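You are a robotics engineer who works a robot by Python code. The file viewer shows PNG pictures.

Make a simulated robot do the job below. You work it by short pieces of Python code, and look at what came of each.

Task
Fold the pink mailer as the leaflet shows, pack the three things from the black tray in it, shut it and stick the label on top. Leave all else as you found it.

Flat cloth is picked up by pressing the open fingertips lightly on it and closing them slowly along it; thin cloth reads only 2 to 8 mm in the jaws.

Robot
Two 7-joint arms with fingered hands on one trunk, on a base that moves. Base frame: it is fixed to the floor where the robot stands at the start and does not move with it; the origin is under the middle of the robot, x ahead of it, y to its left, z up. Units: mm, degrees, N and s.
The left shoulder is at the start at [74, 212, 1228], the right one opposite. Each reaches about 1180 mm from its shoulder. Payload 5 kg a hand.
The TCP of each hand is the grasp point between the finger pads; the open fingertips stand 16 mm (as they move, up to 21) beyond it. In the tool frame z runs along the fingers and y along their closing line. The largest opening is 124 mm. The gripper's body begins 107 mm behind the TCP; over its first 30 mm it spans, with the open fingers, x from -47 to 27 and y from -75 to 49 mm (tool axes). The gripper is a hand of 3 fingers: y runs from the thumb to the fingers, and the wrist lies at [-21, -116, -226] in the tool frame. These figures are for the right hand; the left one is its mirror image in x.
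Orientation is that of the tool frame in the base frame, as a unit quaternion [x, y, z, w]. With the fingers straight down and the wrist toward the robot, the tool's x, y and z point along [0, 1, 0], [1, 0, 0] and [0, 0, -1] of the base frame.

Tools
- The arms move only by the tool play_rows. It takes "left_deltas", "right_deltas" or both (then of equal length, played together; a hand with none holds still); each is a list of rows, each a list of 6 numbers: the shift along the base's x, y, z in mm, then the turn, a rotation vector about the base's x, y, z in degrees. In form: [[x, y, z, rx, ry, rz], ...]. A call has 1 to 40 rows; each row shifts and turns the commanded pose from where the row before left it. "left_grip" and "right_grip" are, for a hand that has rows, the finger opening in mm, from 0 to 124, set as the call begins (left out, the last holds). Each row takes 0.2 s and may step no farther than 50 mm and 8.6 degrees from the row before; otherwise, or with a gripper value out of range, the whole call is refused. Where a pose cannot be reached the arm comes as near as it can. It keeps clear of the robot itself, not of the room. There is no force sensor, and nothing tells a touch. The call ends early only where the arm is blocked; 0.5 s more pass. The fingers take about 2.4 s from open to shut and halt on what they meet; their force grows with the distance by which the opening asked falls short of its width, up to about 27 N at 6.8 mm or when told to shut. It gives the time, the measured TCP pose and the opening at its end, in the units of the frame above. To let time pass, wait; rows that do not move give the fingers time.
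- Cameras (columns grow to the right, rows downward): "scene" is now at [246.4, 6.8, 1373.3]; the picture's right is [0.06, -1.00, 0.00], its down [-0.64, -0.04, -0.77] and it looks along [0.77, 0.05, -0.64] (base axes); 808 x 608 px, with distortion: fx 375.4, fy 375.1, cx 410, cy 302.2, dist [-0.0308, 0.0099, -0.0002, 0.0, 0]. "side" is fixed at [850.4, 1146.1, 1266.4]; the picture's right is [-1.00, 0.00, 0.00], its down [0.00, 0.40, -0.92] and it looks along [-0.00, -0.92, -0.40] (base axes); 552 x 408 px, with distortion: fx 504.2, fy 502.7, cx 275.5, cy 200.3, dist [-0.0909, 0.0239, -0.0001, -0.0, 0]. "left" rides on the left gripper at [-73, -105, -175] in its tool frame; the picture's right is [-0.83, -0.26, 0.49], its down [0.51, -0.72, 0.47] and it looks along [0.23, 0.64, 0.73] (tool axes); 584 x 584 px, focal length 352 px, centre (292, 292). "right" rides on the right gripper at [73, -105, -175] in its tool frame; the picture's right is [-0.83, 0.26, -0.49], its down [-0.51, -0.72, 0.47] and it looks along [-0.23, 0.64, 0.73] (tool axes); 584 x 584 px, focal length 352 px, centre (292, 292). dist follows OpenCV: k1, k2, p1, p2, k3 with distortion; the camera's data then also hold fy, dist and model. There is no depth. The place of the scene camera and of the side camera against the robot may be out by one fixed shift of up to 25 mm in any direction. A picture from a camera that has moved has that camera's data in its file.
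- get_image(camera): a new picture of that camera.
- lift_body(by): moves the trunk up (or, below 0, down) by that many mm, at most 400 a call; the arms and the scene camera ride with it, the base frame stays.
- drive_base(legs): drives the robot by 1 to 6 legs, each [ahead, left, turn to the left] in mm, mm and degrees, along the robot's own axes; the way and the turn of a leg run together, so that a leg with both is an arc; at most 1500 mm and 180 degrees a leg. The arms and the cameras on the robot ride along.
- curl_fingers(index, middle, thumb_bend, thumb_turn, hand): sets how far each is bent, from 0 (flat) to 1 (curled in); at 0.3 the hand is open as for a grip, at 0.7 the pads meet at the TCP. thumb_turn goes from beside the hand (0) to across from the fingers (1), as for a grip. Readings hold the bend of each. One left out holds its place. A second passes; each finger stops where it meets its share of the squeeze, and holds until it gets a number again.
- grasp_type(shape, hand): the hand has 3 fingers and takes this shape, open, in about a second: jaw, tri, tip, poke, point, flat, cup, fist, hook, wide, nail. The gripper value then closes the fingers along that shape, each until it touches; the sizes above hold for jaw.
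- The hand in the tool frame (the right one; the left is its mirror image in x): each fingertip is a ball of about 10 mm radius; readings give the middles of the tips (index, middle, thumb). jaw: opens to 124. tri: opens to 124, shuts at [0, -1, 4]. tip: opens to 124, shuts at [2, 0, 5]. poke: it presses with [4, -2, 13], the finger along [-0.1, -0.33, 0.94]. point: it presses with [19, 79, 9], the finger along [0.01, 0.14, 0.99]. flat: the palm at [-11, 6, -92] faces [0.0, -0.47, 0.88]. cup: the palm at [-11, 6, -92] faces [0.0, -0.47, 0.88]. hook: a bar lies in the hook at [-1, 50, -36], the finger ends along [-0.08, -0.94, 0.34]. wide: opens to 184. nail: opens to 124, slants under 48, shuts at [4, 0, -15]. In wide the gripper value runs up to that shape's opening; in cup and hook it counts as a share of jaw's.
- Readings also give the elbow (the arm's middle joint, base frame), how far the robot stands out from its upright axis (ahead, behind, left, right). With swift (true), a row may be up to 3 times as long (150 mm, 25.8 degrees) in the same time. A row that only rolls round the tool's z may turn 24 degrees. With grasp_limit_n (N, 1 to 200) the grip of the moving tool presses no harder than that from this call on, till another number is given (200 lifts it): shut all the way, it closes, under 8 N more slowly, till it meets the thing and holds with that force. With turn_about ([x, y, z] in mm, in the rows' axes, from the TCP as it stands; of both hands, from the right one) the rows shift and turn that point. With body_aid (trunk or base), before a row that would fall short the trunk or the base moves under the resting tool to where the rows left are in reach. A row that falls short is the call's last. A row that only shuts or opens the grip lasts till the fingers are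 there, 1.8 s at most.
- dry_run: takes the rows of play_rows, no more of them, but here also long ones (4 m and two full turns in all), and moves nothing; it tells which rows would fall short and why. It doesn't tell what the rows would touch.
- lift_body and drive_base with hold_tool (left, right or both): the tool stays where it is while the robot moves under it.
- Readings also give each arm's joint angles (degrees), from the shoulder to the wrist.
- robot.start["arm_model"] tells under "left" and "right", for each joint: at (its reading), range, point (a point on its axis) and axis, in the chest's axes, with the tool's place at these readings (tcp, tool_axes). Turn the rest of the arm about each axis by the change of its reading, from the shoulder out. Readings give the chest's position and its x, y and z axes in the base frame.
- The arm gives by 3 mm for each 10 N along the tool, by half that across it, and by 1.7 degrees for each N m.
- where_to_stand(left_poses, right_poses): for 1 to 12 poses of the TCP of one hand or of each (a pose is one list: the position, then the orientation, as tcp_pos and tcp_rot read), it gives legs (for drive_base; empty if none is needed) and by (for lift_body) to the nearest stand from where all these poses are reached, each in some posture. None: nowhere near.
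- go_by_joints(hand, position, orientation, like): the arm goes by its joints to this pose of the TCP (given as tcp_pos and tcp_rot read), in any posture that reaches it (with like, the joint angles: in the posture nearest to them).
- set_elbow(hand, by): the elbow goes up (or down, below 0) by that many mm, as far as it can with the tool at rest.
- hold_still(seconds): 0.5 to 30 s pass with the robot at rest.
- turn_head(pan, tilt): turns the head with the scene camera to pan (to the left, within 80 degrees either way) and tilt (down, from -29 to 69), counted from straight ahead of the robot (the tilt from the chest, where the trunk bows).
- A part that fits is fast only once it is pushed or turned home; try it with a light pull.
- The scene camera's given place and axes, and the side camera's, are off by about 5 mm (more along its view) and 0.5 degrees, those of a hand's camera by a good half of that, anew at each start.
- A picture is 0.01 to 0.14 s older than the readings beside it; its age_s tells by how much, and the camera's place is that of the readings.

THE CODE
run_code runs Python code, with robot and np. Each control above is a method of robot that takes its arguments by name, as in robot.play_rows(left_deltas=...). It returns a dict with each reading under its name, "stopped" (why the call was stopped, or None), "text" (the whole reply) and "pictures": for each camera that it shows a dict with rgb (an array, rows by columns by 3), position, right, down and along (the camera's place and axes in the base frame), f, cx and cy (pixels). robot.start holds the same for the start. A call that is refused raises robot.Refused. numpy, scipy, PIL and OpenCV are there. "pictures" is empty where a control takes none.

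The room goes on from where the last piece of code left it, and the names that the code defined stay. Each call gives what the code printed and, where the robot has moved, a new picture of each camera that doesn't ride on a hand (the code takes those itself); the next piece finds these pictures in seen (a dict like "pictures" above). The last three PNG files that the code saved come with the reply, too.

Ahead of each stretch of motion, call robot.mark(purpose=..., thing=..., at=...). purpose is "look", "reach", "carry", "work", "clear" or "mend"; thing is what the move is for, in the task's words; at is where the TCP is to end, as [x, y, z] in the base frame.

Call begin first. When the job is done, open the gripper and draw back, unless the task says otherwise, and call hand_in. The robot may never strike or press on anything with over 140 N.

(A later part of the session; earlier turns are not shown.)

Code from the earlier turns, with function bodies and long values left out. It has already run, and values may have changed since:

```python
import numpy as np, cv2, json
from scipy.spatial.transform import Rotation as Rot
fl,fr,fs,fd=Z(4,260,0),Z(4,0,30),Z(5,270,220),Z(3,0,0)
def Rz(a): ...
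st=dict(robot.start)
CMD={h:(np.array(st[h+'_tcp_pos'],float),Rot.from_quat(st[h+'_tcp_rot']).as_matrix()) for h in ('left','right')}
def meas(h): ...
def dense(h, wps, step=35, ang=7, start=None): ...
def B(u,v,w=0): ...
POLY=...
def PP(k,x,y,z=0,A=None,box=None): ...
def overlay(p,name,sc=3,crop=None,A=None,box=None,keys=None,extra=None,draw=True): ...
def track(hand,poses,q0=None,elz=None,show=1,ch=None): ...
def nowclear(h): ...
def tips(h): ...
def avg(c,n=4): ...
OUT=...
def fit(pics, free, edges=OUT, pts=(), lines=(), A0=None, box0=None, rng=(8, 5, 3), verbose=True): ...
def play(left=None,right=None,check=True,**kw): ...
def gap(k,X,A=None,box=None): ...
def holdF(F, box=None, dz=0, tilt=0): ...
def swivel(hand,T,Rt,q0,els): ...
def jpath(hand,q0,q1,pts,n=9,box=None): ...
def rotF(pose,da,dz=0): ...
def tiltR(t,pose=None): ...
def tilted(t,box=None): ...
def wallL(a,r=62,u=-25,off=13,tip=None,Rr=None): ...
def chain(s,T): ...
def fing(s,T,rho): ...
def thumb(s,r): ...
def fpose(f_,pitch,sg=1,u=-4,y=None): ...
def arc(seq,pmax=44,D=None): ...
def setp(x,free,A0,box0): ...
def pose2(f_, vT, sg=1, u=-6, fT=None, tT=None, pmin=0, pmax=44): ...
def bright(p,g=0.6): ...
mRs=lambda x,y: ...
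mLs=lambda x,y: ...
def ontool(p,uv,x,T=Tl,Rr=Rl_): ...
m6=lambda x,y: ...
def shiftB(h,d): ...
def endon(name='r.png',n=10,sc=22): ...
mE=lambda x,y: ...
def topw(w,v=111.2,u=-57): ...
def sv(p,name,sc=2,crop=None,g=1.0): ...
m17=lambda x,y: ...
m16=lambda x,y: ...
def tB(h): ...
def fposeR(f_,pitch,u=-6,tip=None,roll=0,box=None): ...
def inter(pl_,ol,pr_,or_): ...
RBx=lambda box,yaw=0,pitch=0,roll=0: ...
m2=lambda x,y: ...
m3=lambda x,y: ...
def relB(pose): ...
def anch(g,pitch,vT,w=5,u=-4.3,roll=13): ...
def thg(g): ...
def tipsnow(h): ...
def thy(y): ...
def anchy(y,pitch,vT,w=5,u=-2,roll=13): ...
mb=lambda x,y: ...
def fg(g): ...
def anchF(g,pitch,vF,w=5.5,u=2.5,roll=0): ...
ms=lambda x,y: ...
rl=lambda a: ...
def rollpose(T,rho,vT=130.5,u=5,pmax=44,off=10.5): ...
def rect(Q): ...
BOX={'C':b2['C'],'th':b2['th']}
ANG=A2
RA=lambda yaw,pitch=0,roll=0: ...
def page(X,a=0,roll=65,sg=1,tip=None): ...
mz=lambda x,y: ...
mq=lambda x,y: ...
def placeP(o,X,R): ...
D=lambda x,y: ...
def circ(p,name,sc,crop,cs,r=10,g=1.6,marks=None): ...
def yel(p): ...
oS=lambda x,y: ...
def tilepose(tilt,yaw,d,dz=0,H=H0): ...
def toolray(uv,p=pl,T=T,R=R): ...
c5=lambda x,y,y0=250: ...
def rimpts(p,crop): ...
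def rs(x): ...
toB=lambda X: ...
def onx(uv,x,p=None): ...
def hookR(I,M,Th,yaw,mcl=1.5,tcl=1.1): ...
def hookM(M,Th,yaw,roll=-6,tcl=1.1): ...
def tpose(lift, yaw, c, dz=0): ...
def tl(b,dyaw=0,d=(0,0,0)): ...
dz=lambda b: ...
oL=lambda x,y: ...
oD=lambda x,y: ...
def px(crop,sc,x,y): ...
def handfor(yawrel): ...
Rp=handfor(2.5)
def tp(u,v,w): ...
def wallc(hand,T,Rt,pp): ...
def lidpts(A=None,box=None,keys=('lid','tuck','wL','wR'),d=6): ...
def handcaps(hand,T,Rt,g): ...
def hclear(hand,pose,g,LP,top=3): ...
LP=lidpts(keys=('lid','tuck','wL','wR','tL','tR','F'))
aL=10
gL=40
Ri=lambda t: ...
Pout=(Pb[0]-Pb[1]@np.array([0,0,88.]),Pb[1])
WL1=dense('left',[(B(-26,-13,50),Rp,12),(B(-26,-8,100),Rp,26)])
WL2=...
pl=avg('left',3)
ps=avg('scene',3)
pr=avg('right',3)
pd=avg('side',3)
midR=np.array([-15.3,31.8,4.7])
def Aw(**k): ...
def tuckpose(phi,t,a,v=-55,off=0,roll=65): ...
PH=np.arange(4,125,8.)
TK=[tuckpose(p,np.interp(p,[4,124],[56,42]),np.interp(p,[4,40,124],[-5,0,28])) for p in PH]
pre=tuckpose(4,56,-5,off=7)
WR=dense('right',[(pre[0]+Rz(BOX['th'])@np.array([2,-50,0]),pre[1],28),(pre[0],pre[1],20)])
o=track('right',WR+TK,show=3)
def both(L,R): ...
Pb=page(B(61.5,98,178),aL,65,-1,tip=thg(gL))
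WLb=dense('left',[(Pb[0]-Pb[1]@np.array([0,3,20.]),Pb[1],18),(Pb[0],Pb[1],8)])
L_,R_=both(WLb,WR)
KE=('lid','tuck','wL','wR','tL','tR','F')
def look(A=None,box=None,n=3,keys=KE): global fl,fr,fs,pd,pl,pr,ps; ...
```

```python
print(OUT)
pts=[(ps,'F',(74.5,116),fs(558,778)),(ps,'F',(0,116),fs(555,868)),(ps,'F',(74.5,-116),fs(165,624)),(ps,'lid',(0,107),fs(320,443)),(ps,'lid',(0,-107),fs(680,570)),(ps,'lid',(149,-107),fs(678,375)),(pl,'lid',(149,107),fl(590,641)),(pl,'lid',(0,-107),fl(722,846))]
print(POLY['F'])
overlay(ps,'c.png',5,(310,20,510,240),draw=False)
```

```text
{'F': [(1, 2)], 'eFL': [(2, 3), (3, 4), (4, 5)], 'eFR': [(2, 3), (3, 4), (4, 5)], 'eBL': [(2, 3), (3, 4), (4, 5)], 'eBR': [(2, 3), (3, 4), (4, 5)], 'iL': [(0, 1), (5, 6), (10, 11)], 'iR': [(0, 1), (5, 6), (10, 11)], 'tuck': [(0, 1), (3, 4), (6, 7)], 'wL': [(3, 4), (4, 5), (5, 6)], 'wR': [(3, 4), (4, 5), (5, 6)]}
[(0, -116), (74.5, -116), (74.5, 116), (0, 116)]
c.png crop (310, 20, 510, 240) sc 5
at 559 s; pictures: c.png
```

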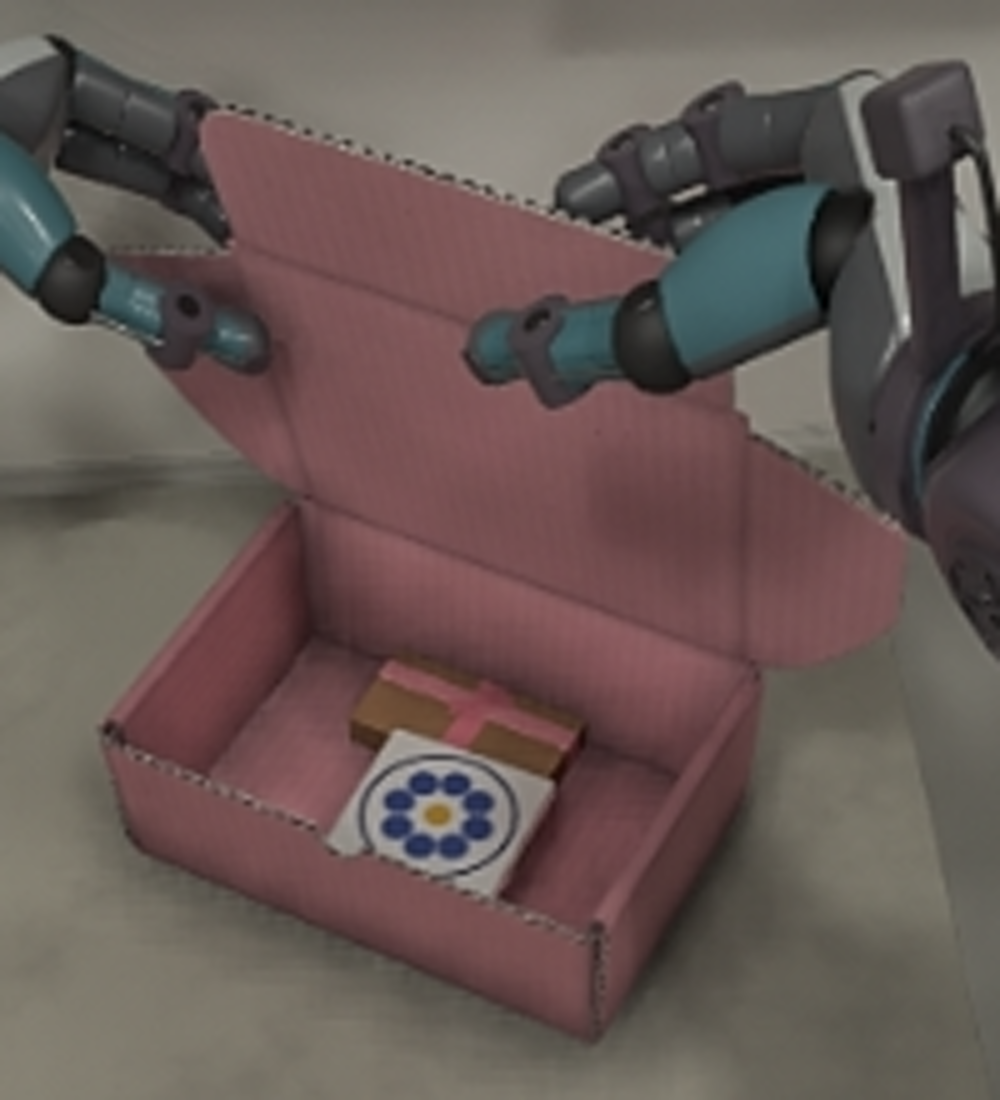

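```python
f5=lambda x,y:px((310,20),5,x,y)
pts=[(ps,'F',(74.5,116),f5(596,940)),(ps,'F',(0,116),f5(591,1040)),(ps,'F',(74.5,-116),f5(106,738)),(ps,'F',(0,-116),f5(136,845)),(ps,'lid',(0,107),f5(309,497)),(ps,'lid',(0,-107),f5(745,662)),(ps,'lid',(149,-107),f5(746,416)),(ps,'lid',(149,107),f5(229,240)),(pl,'lid',(149,107),fl(590,641)),(pl,'lid',(0,-107),fl(722,846)),(ps,'tuck',(70,85),f5(238,115))]
A1,b1=fit([ps,pl,pr],['x','y','th','lid','tuck'],edges={},pts=pts)
A2,b2=fit([ps,pl,pr,pd],['x','y','th','lid','tuck','wL','wR'],edges={k:OUT[k] for k in('tuck','wL','wR')},pts=pts,A0=A1,box0=b1,rng=(5,3))
A3,b3=fit([ps,pl,pr,pd],['x','y','z','pit','th','lid','tuck','wL','wR'],edges={k:OUT[k] for k in('tuck','wL','wR')},pts=pts,A0=A1,box0=b1,rng=(5,3)); print(b3.get('pit'))
fl=overlay(pl,'a.png',1.7,(0,0,584,584),A=A2,box=b2,keys=KE); fr=overlay(pr,'b.png',1.7,(0,0,584,584),A=A2,box=b2,keys=KE); fs=overlay(ps,'c.png',4,(290,10,530,240),A=A2,box=b2,keys=KE)
print(gap('lid',tips('left'),A2,b2).round(1)); print(gap('tuck',tips('right'),A2,b2).round(1))
```

```text
pose [1007.7   75.3  823. ] -24.42 {'lid': 14.2, 'tuck': 5.2} rms 0.52 []
[-0.2 -0.4  0.3 -0.2 -0.3 -0.5  1.   0.4  0.3  1.9 -1.1  1.1 -0.3  1.1 -0.1  0.7  3.6 -0.3 -3.4 -0.1 -2.8 -0.4]
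pose [1008.8   75.6  823. ] -23.91 {'lid': 14.5, 'tuck': 4.0, 'wL': -2.3, 'wR': -0.0} rms 0.55 [47, 21, 18, 11]
pose [1009.4   75.5  821.8] -23.84 {'lid': 14.0, 'tuck': 4.0, 'wL': -2.5, 'wR': 0.2} rms 0.49 [47, 23, 17, 11]
-0.29182804373513505
a.png crop (0, 0, 584, 584) sc 1.7
b.png crop (0, 0, 584, 584) sc 1.7
c.png crop (290, 10, 530, 240) sc 4
[[100.6 117.2 -52.6]
 [ 79.9 127.  -44.9]
 [108.7 104.1   5.8]]
[[ 54.  -42.2 -20.2]
 [ 32.8 -53.4 -14.9]
 [ 68.9 -47.4  47. ]]
at 559 s; pictures: a.png, b.png, c.png
```

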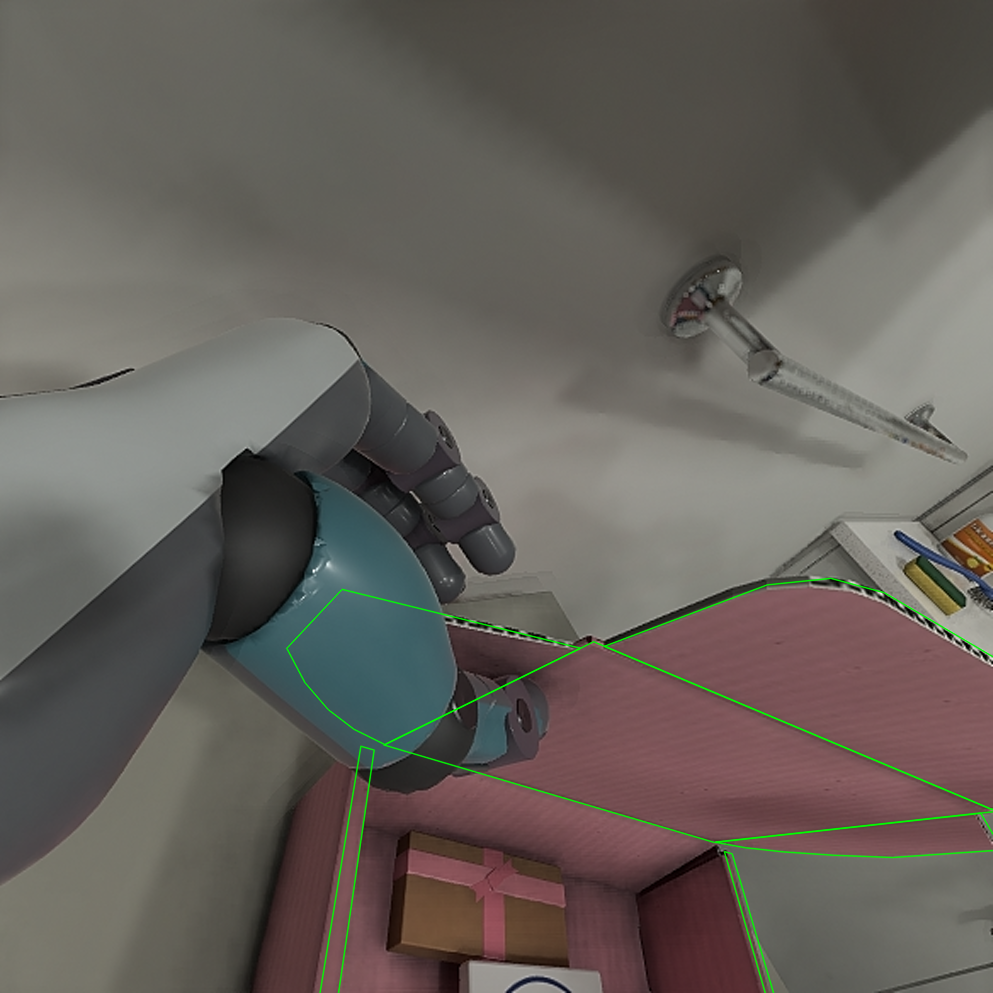

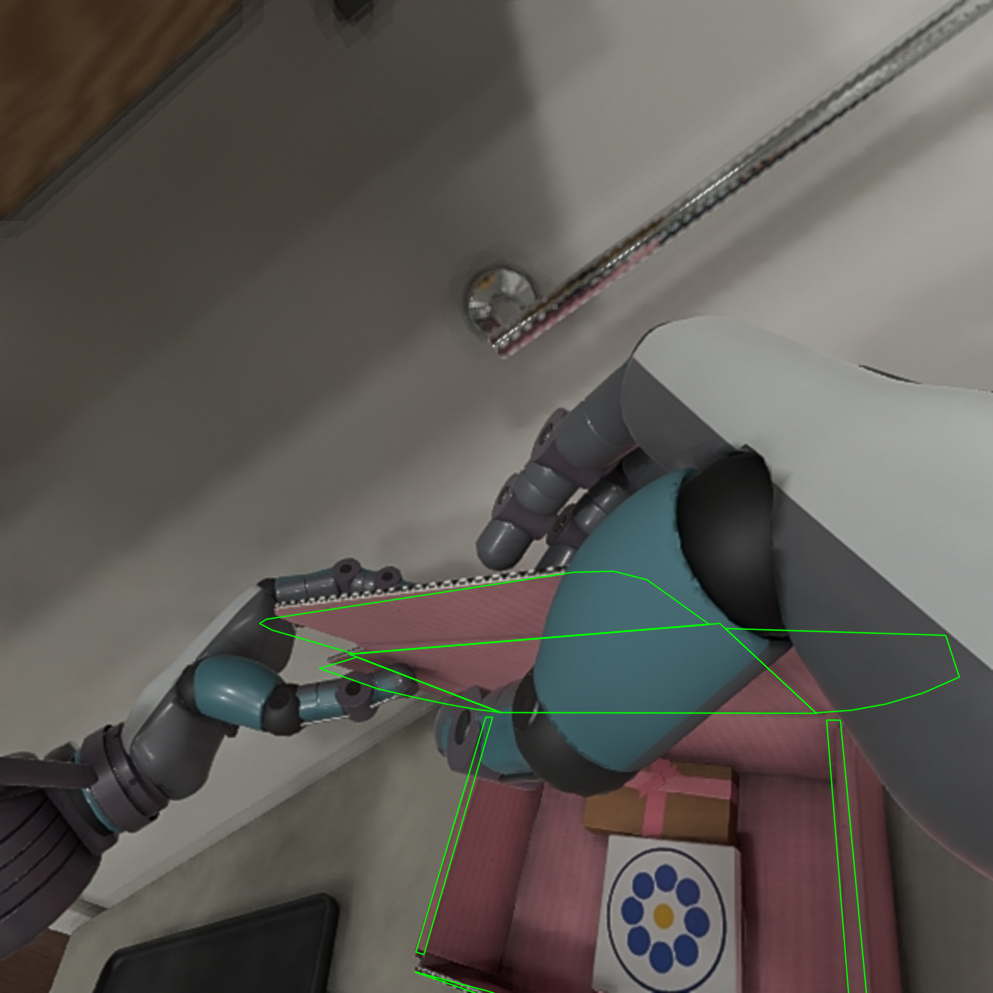

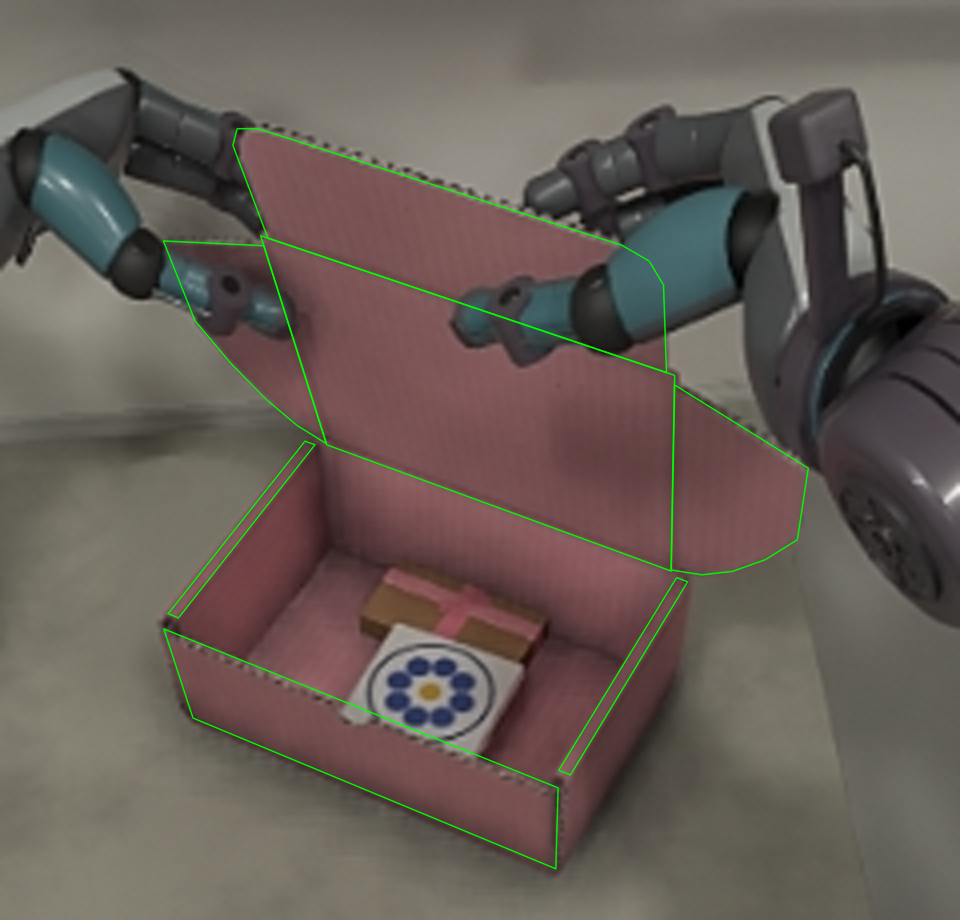

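```python
BOX=dict(b2); BOX['C']=b2['C'].copy(); ANG=dict(A2); ANG['wL']=0
print(relB(meas('right')),relB(meas('left')))
def tuckpose(phi,t,a,v=45,off=0,roll=55,**k):
    X=PP('tuck',t,v,-11.5-off,Aw(tuck=phi,**k)); return page(X,a,roll,1,tip=midR)
for roll in (50,55,60):
  for a in (-10,0):
    P=tuckpose(4,57,a,roll=roll,lid=6)
    L=lidpts(Aw(lid=6),keys=('lid','tuck','wR'),d=4)
    print(roll,a,hclear('right',P,44,L,5))
pre=tuckpose(4,60,-5,v=40,off=8,lid=3)
P0=CMD['right']
WR=dense('right',[(P0[0]+Rz(BOX['th'])@np.array([14,2,14]),P0[1],10),(P0[0]+Rz(BOX['th'])@np.array([38,25,34]),Rot.from_rotvec(Rot.from_matrix(pre[1]@P0[1].T).as_rotvec()*.6).as_matrix()@P0[1],20),(pre[0],pre[1],22)])
for lid in (14.5,8,3):
    L=lidpts(Aw(lid=lid),keys=('lid','tuck','wR'),d=4)
    print(lid,[hclear('right',p,44,L,1)[0][:2] for p in WR])
o=track('right',WR,show=3)
print(inter(meas('left'),track('left',[meas('left')])[-1],WR[-1],o[-1]))
```

```text
(array([ 12.6, -50.7, 271.2]), array([ 0.5,  0.4, 65.2])) (array([ 74.4, 116. , 179.8]), array([ 17.1,  -0. , -64.9]))
50 -10 [(-0.0, 'mid3', 'tuck'), (2.6, 'ix3', 'tuck'), (10.2, 'mid2', 'tuck'), (17.3, 'ix2', 'tuck'), (34.4, 'mid1', 'tuck')]
50 0 [(-0.0, 'mid3', 'tuck'), (4.7, 'ix3', 'tuck'), (7.4, 'mid2', 'tuck'), (16.9, 'ix2', 'tuck'), (28.6, 'mid1', 'tuck')]
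55 -10 [(-0.0, 'mid3', 'tuck'), (3.3, 'ix3', 'tuck'), (10.1, 'mid2', 'tuck'), (17.0, 'ix2', 'tuck'), (32.4, 'palm', 'tuck')]
55 0 [(-0.0, 'mid3', 'tuck'), (5.2, 'ix3', 'tuck'), (7.1, 'mid2', 'tuck'), (16.4, 'ix2', 'tuck'), (25.7, 'mid1', 'tuck')]
60 -10 [(-0.0, 'mid3', 'tuck'), (3.8, 'ix3', 'tuck'), (10.1, 'mid2', 'tuck'), (16.9, 'ix2', 'tuck'), (25.4, 'palm', 'tuck')]
60 0 [(-0.0, 'mid3', 'tuck'), (5.4, 'ix3', 'tuck'), (6.8, 'mid2', 'tuck'), (16.0, 'ix2', 'tuck'), (21.8, 'palm', 'tuck')]
14.5 [(11.0, 'mid3'), (15.2, 'th3'), (6.3, 'th3'), (7.7, 'th3'), (6.0, 'th3'), (4.2, 'th3'), (2.6, 'th3'), (1.2, 'th3')]
8 [(-10.0, 'mid3'), (-2.3, 'mid3'), (11.5, 'mid3'), (18.5, 'th3'), (17.3, 'th3'), (16.3, 'th3'), (15.3, 'th3'), (14.5, 'th3')]
3 [(-12.1, 'mid2'), (-11.5, 'mid2'), (-6.1, 'mid3'), (6.8, 'mid3'), (7.1, 'mid3'), (7.4, 'mid3'), (7.8, 'mid3'), (8.0, 'mid3')]
0 [1006.   23. 1103.] [ 35.  30. -35. 116.  18. -50. 100.] 0.0 [ 524. -415. 1010.] {}
3 [1044.   33. 1130.] [ 42.  27. -35. 111.  25. -57.  91.] 0.0 [ 576. -394. 1034.] {'shelf': (100, 'palm'), 'rail': (84, 'fing')}
6 [1065.   78. 1125.] [ 47.  23. -40. 106.  24. -58.  90.] 0.0 [ 612. -361. 1047.] {'shelf': (86, 'cam'), 'rail': (74, 'fing')}
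7 [1073.   93. 1123.] [ 49.  22. -41. 104.  24. -59.  90.] 0.0 [ 623. -349. 1052.] {'shelf': (76, 'cam'), 'rail': (76, 'fing')}
0 [1124.  152. 1003.] [ 79.  43. -95.  68.  -8.  28. 154.] 0.0 [ 655.  531. 1249.] {'leaf': (89, 'fore'), 'shelf': (107, 'bulb')}
(106, 'thumb', 'thumb')
at 559 s; pictures: none, as the robot has not moved
```

```python
robot.mark(purpose='mend',thing='tuck flap: push nearer to the hand that holds the lid',at=list(map(float,pre[0])))
pl0=pl
r=play(right=WR[:5])
look(Aw(lid=8))
A1,b1=fit([ps,pl,pr,pd],['lid','tuck','wL','wR'],edges={k:OUT[k] for k in('tuck','wL','wR')},A0=Aw(lid=8),rng=(12,8,5,3))
fl=overlay(pl,'a.png',1.7,(0,0,584,584),A=A1,box=b1,keys=KE); fr=overlay(pr,'b.png',1.7,(0,0,584,584),A=A1,box=b1,keys=KE); fs=overlay(ps,'c.png',4,(290,10,530,240),A=A1,box=b1,keys=KE)
print(gap('lid',tips('left'),A1,b1).round(1)); print(gap('tuck',tips('right'),A1,b1).round(1))
```

```text
right tcp [1050.4   46.4 1128.7] err [-0.5 -1.6  0.1] [ 0.2 -0.   0.1] grip 53.9 elbow [593.1, -402.0, 1051.4] q [45.9, 28.7, -39.8, 109.6, 25.3, -55.9, 93.9]
a.png crop (0, 0, 584, 584) sc 1.7
b.png crop (0, 0, 584, 584) sc 1.7
c.png crop (290, 10, 530, 240) sc 4
pose [1008.8   75.6  823. ] -23.91 {'lid': 6.5, 'tuck': 2.4, 'wL': -6.7, 'wR': 8.6} rms 0.98 [54, 30, 22, 15]
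a.png crop (0, 0, 584, 584) sc 1.7
b.png crop (0, 0, 584, 584) sc 1.7
c.png crop (290, 10, 530, 240) sc 4
[[107.2 117.5 -37.8]
 [ 85.6 127.2 -33. ]
 [106.5 104.2  21. ]]
[[ 84.    1.  -31.5]
 [ 62.8 -12.  -28.8]
 [ 87.5  -8.8  36.8]]
at 561 s; pictures: scene, side, a.png, b.png, c.png
```

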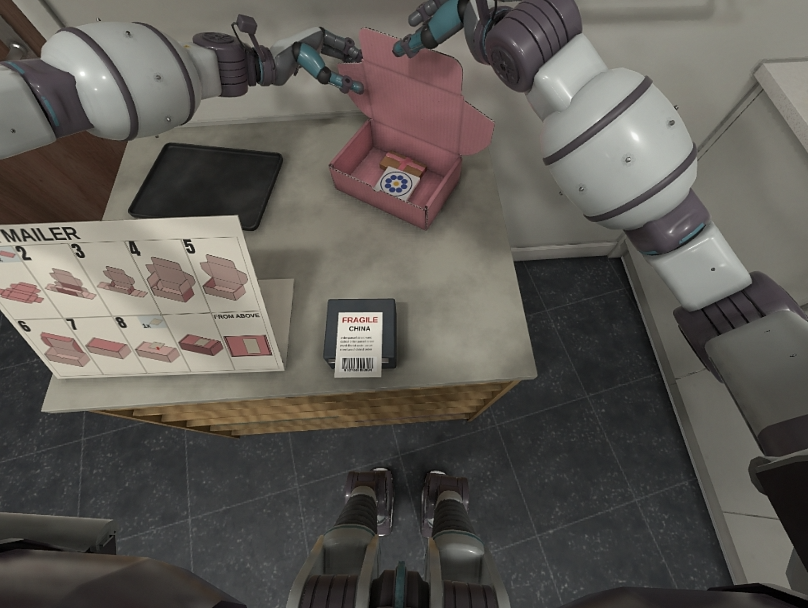

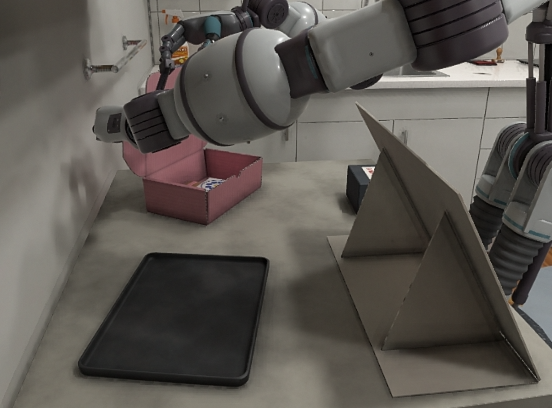

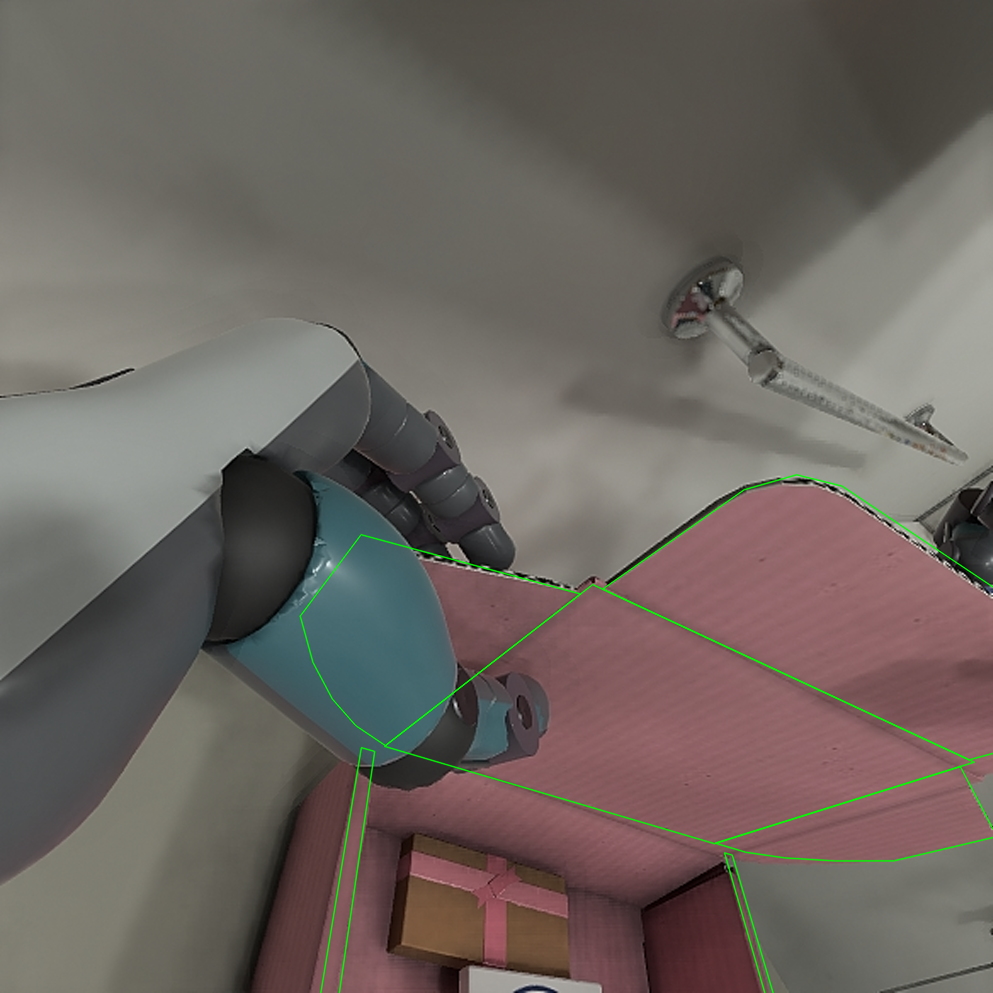

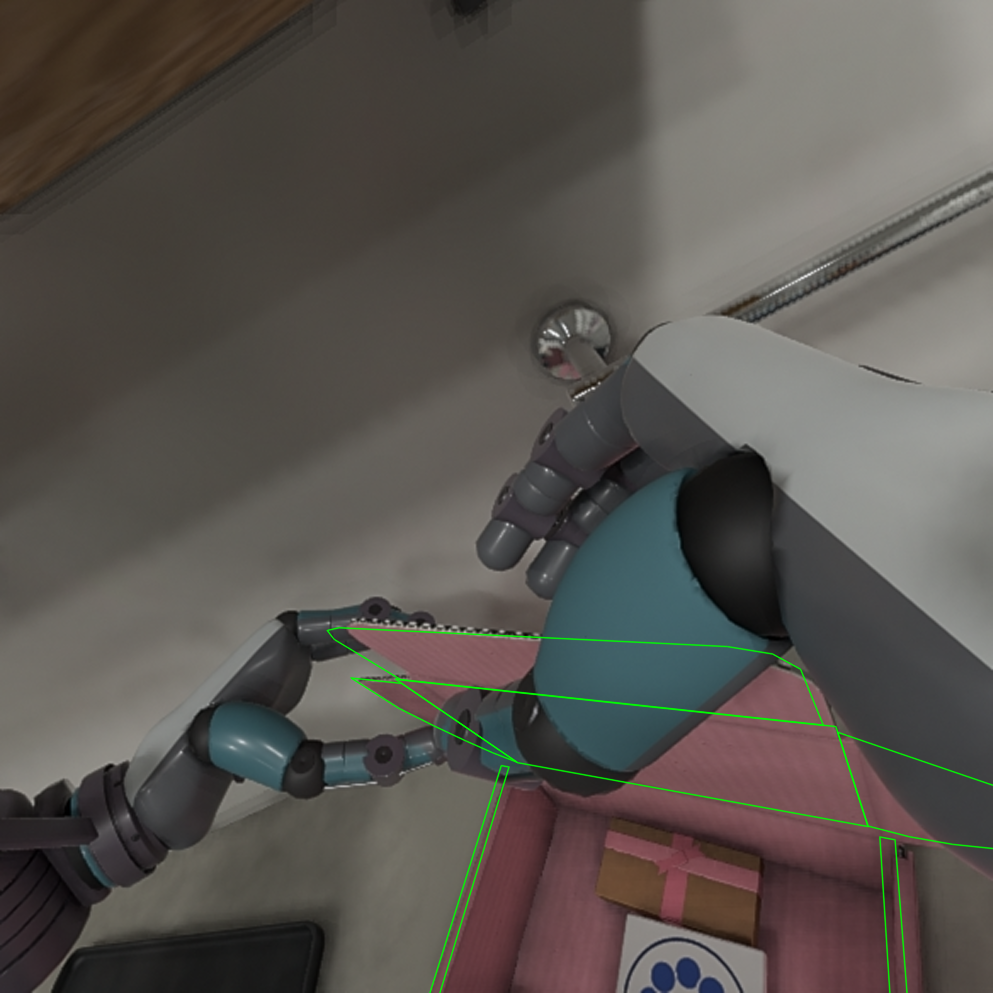

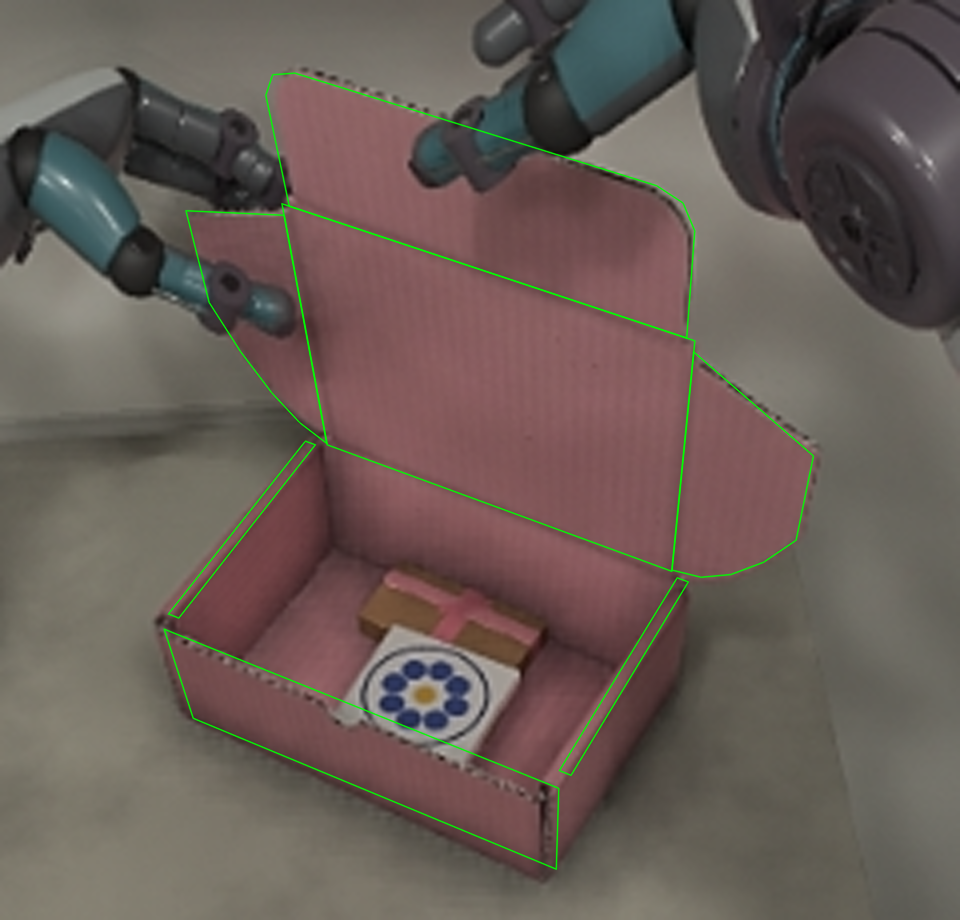

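```python
f5=overlay(ps,'c.png',5,(310,20,510,240),draw=False)
fa=overlay(pl,'a.png',3.2,(200,270,584,584),draw=False)
fd=overlay(pd,'b.png',6,(110,110,280,240),draw=False)
```

```text
c.png crop (310, 20, 510, 240) sc 5
a.png crop (200, 270, 584, 584) sc 3.2
b.png crop (110, 110, 280, 240) sc 6
at 561 s; pictures: c.png, a.png, b.png
```

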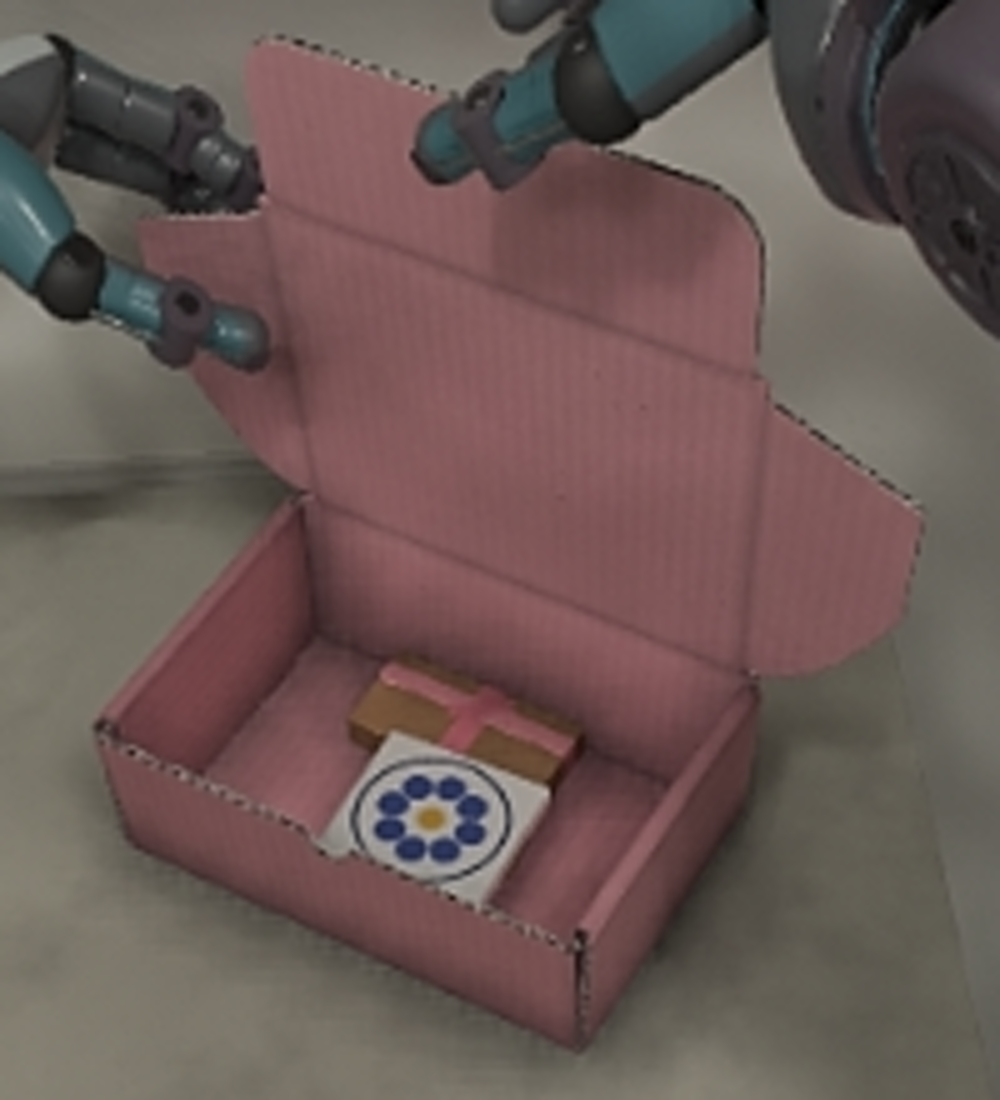

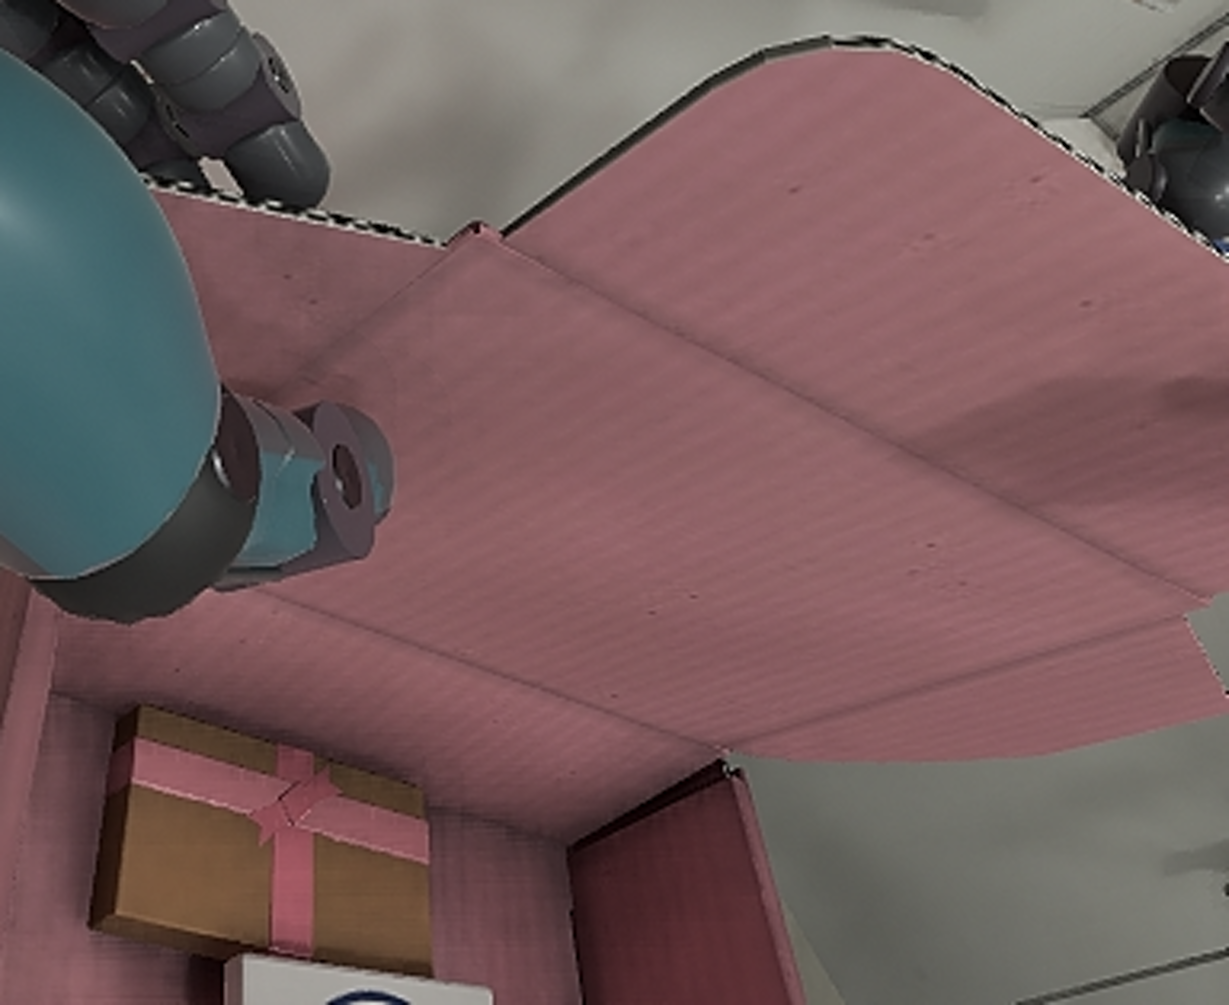

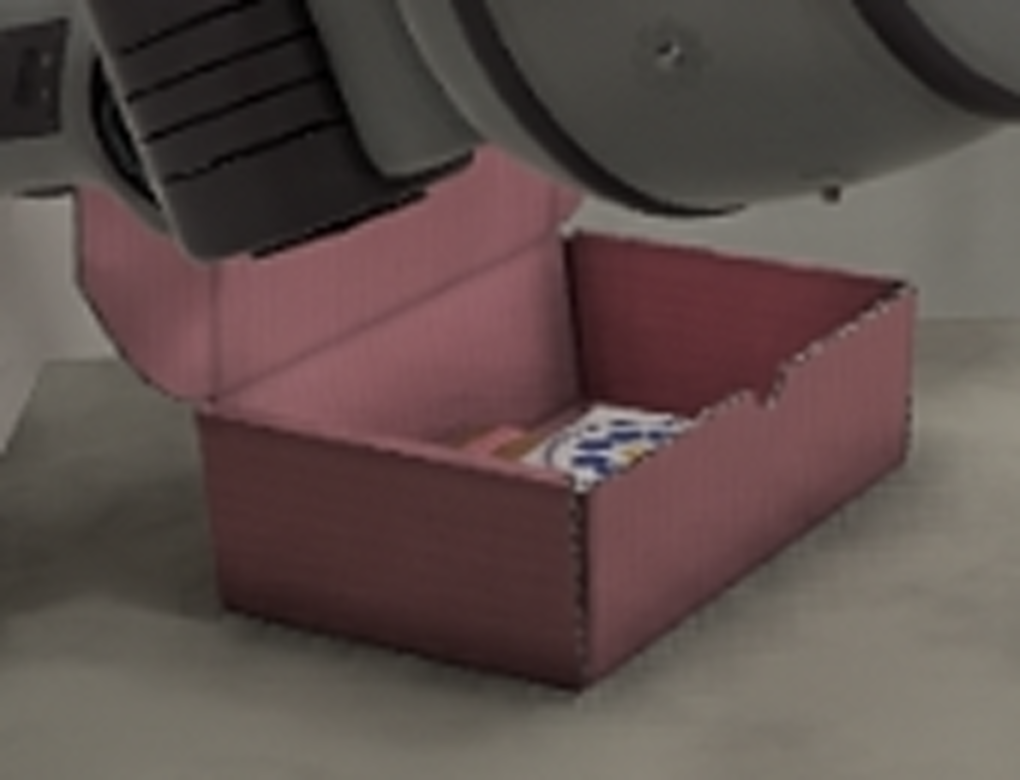

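```python
pts=[(ps,'F',(74.5,116),f5(579,950)),(ps,'F',(0,116),f5(577,1047)),(ps,'F',(74.5,-116),f5(97,737)),(ps,'F',(0,-116),f5(128,842)),(ps,'lid',(0,107),f5(317,497)),(ps,'lid',(0,-107),f5(746,670)),(ps,'lid',(149,-107),f5(768,379)),(ps,'lid',(149,107),f5(262,199)),
(ps,'wR',(67,119),f5(921,510)),(ps,'wL',(67,-119),f5(139,220)),
(pl,'lid',(149,107),fa(478,226)),(pl,'lid',(0,-107),fa(716,745)),(pl,'lid',(149,-107),fa(1210,602)),
(pd,'lid',(0,107),fd(218,402)),(pd,'F',(74.5,-116),fd(588,490)),(pd,'F',(74.5,116),fd(912,285)),(pd,'F',(0,116),fd(905,458)),(pd,'F',(0,-116),fd(585,682))]
A1,b1=fit([ps,pl,pr],['x','y','th','lid','wL','wR','F','K'],edges={},pts=pts,A0=Aw(lid=6,wL=0,wR=0))
A2,b2=fit([ps,pl,pd],['x','y','th','lid','tuck','wL','wR','F','K'],edges={k:OUT[k] for k in('tuck','wL','wR')},pts=pts,A0=A1,box0=b1,rng=(5,3))
A3,b3=fit([ps,pl,pd,pr],['x','y','z','th','lid','tuck','wL','wR','F','K'],edges={k:OUT[k] for k in('tuck','wL','wR')},pts=pts,A0=A1,box0=b1,rng=(5,3))
fl=overlay(pl,'a.png',1.7,(0,0,584,584),A=A2,box=b2,keys=KE); fr=overlay(pr,'b.png',1.7,(0,0,584,584),A=A2,box=b2,keys=KE); fs=overlay(ps,'c.png',4,(290,10,530,240),A=A2,box=b2,keys=KE)
print(gap('lid',tips('left'),A2,b2).round(1)); print(gap('tuck',tips('right'),A2,b2).round(1))
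```

```text
pose [1005.2   78.2  823. ] -26.34 {'lid': 9.5, 'wL': -0.7, 'wR': -2.3, 'F': 85.5, 'K': 86.8} rms 0.46 []
[-0.5 -0.1 -0.   0.2 -0.3 -0.7  1.3  0.3  0.1  1.1 -1.3  0.8 -0.4  1.6 -0.2  0.4  1.4  0.4 -0.8 -0.5  0.9 -0.  -0.5 -0.3  0.9 -1.6 -0.8  0.9 -0.1  0.2  0.1
  0.3 -0.4  0.2  0.2  1.3]
pose [1005.5   77.8  823. ] -25.94 {'lid': 7.9, 'tuck': 3.2, 'wL': 0.7, 'wR': 1.5, 'F': 85.2, 'K': 88.0} rms 0.43 [55, 29, 15]
pose [1005.6   77.8  822.3] -26.15 {'lid': 8.7, 'tuck': 1.5, 'wL': -1.5, 'wR': 0.9, 'F': 85.3, 'K': 87.5} rms 0.62 [54, 29, 15, 28]
a.png crop (0, 0, 584, 584) sc 1.7
b.png crop (0, 0, 584, 584) sc 1.7
c.png crop (290, 10, 530, 240) sc 4
[[107.7 120.5 -34.9]
 [ 86.  130.2 -29.8]
 [106.7 105.2  23.4]]
[[ 83.5   3.3 -33.3]
 [ 62.3  -9.7 -30.9]
 [ 87.6  -8.9  34.5]]
at 561 s; pictures: a.png, b.png, c.png
```

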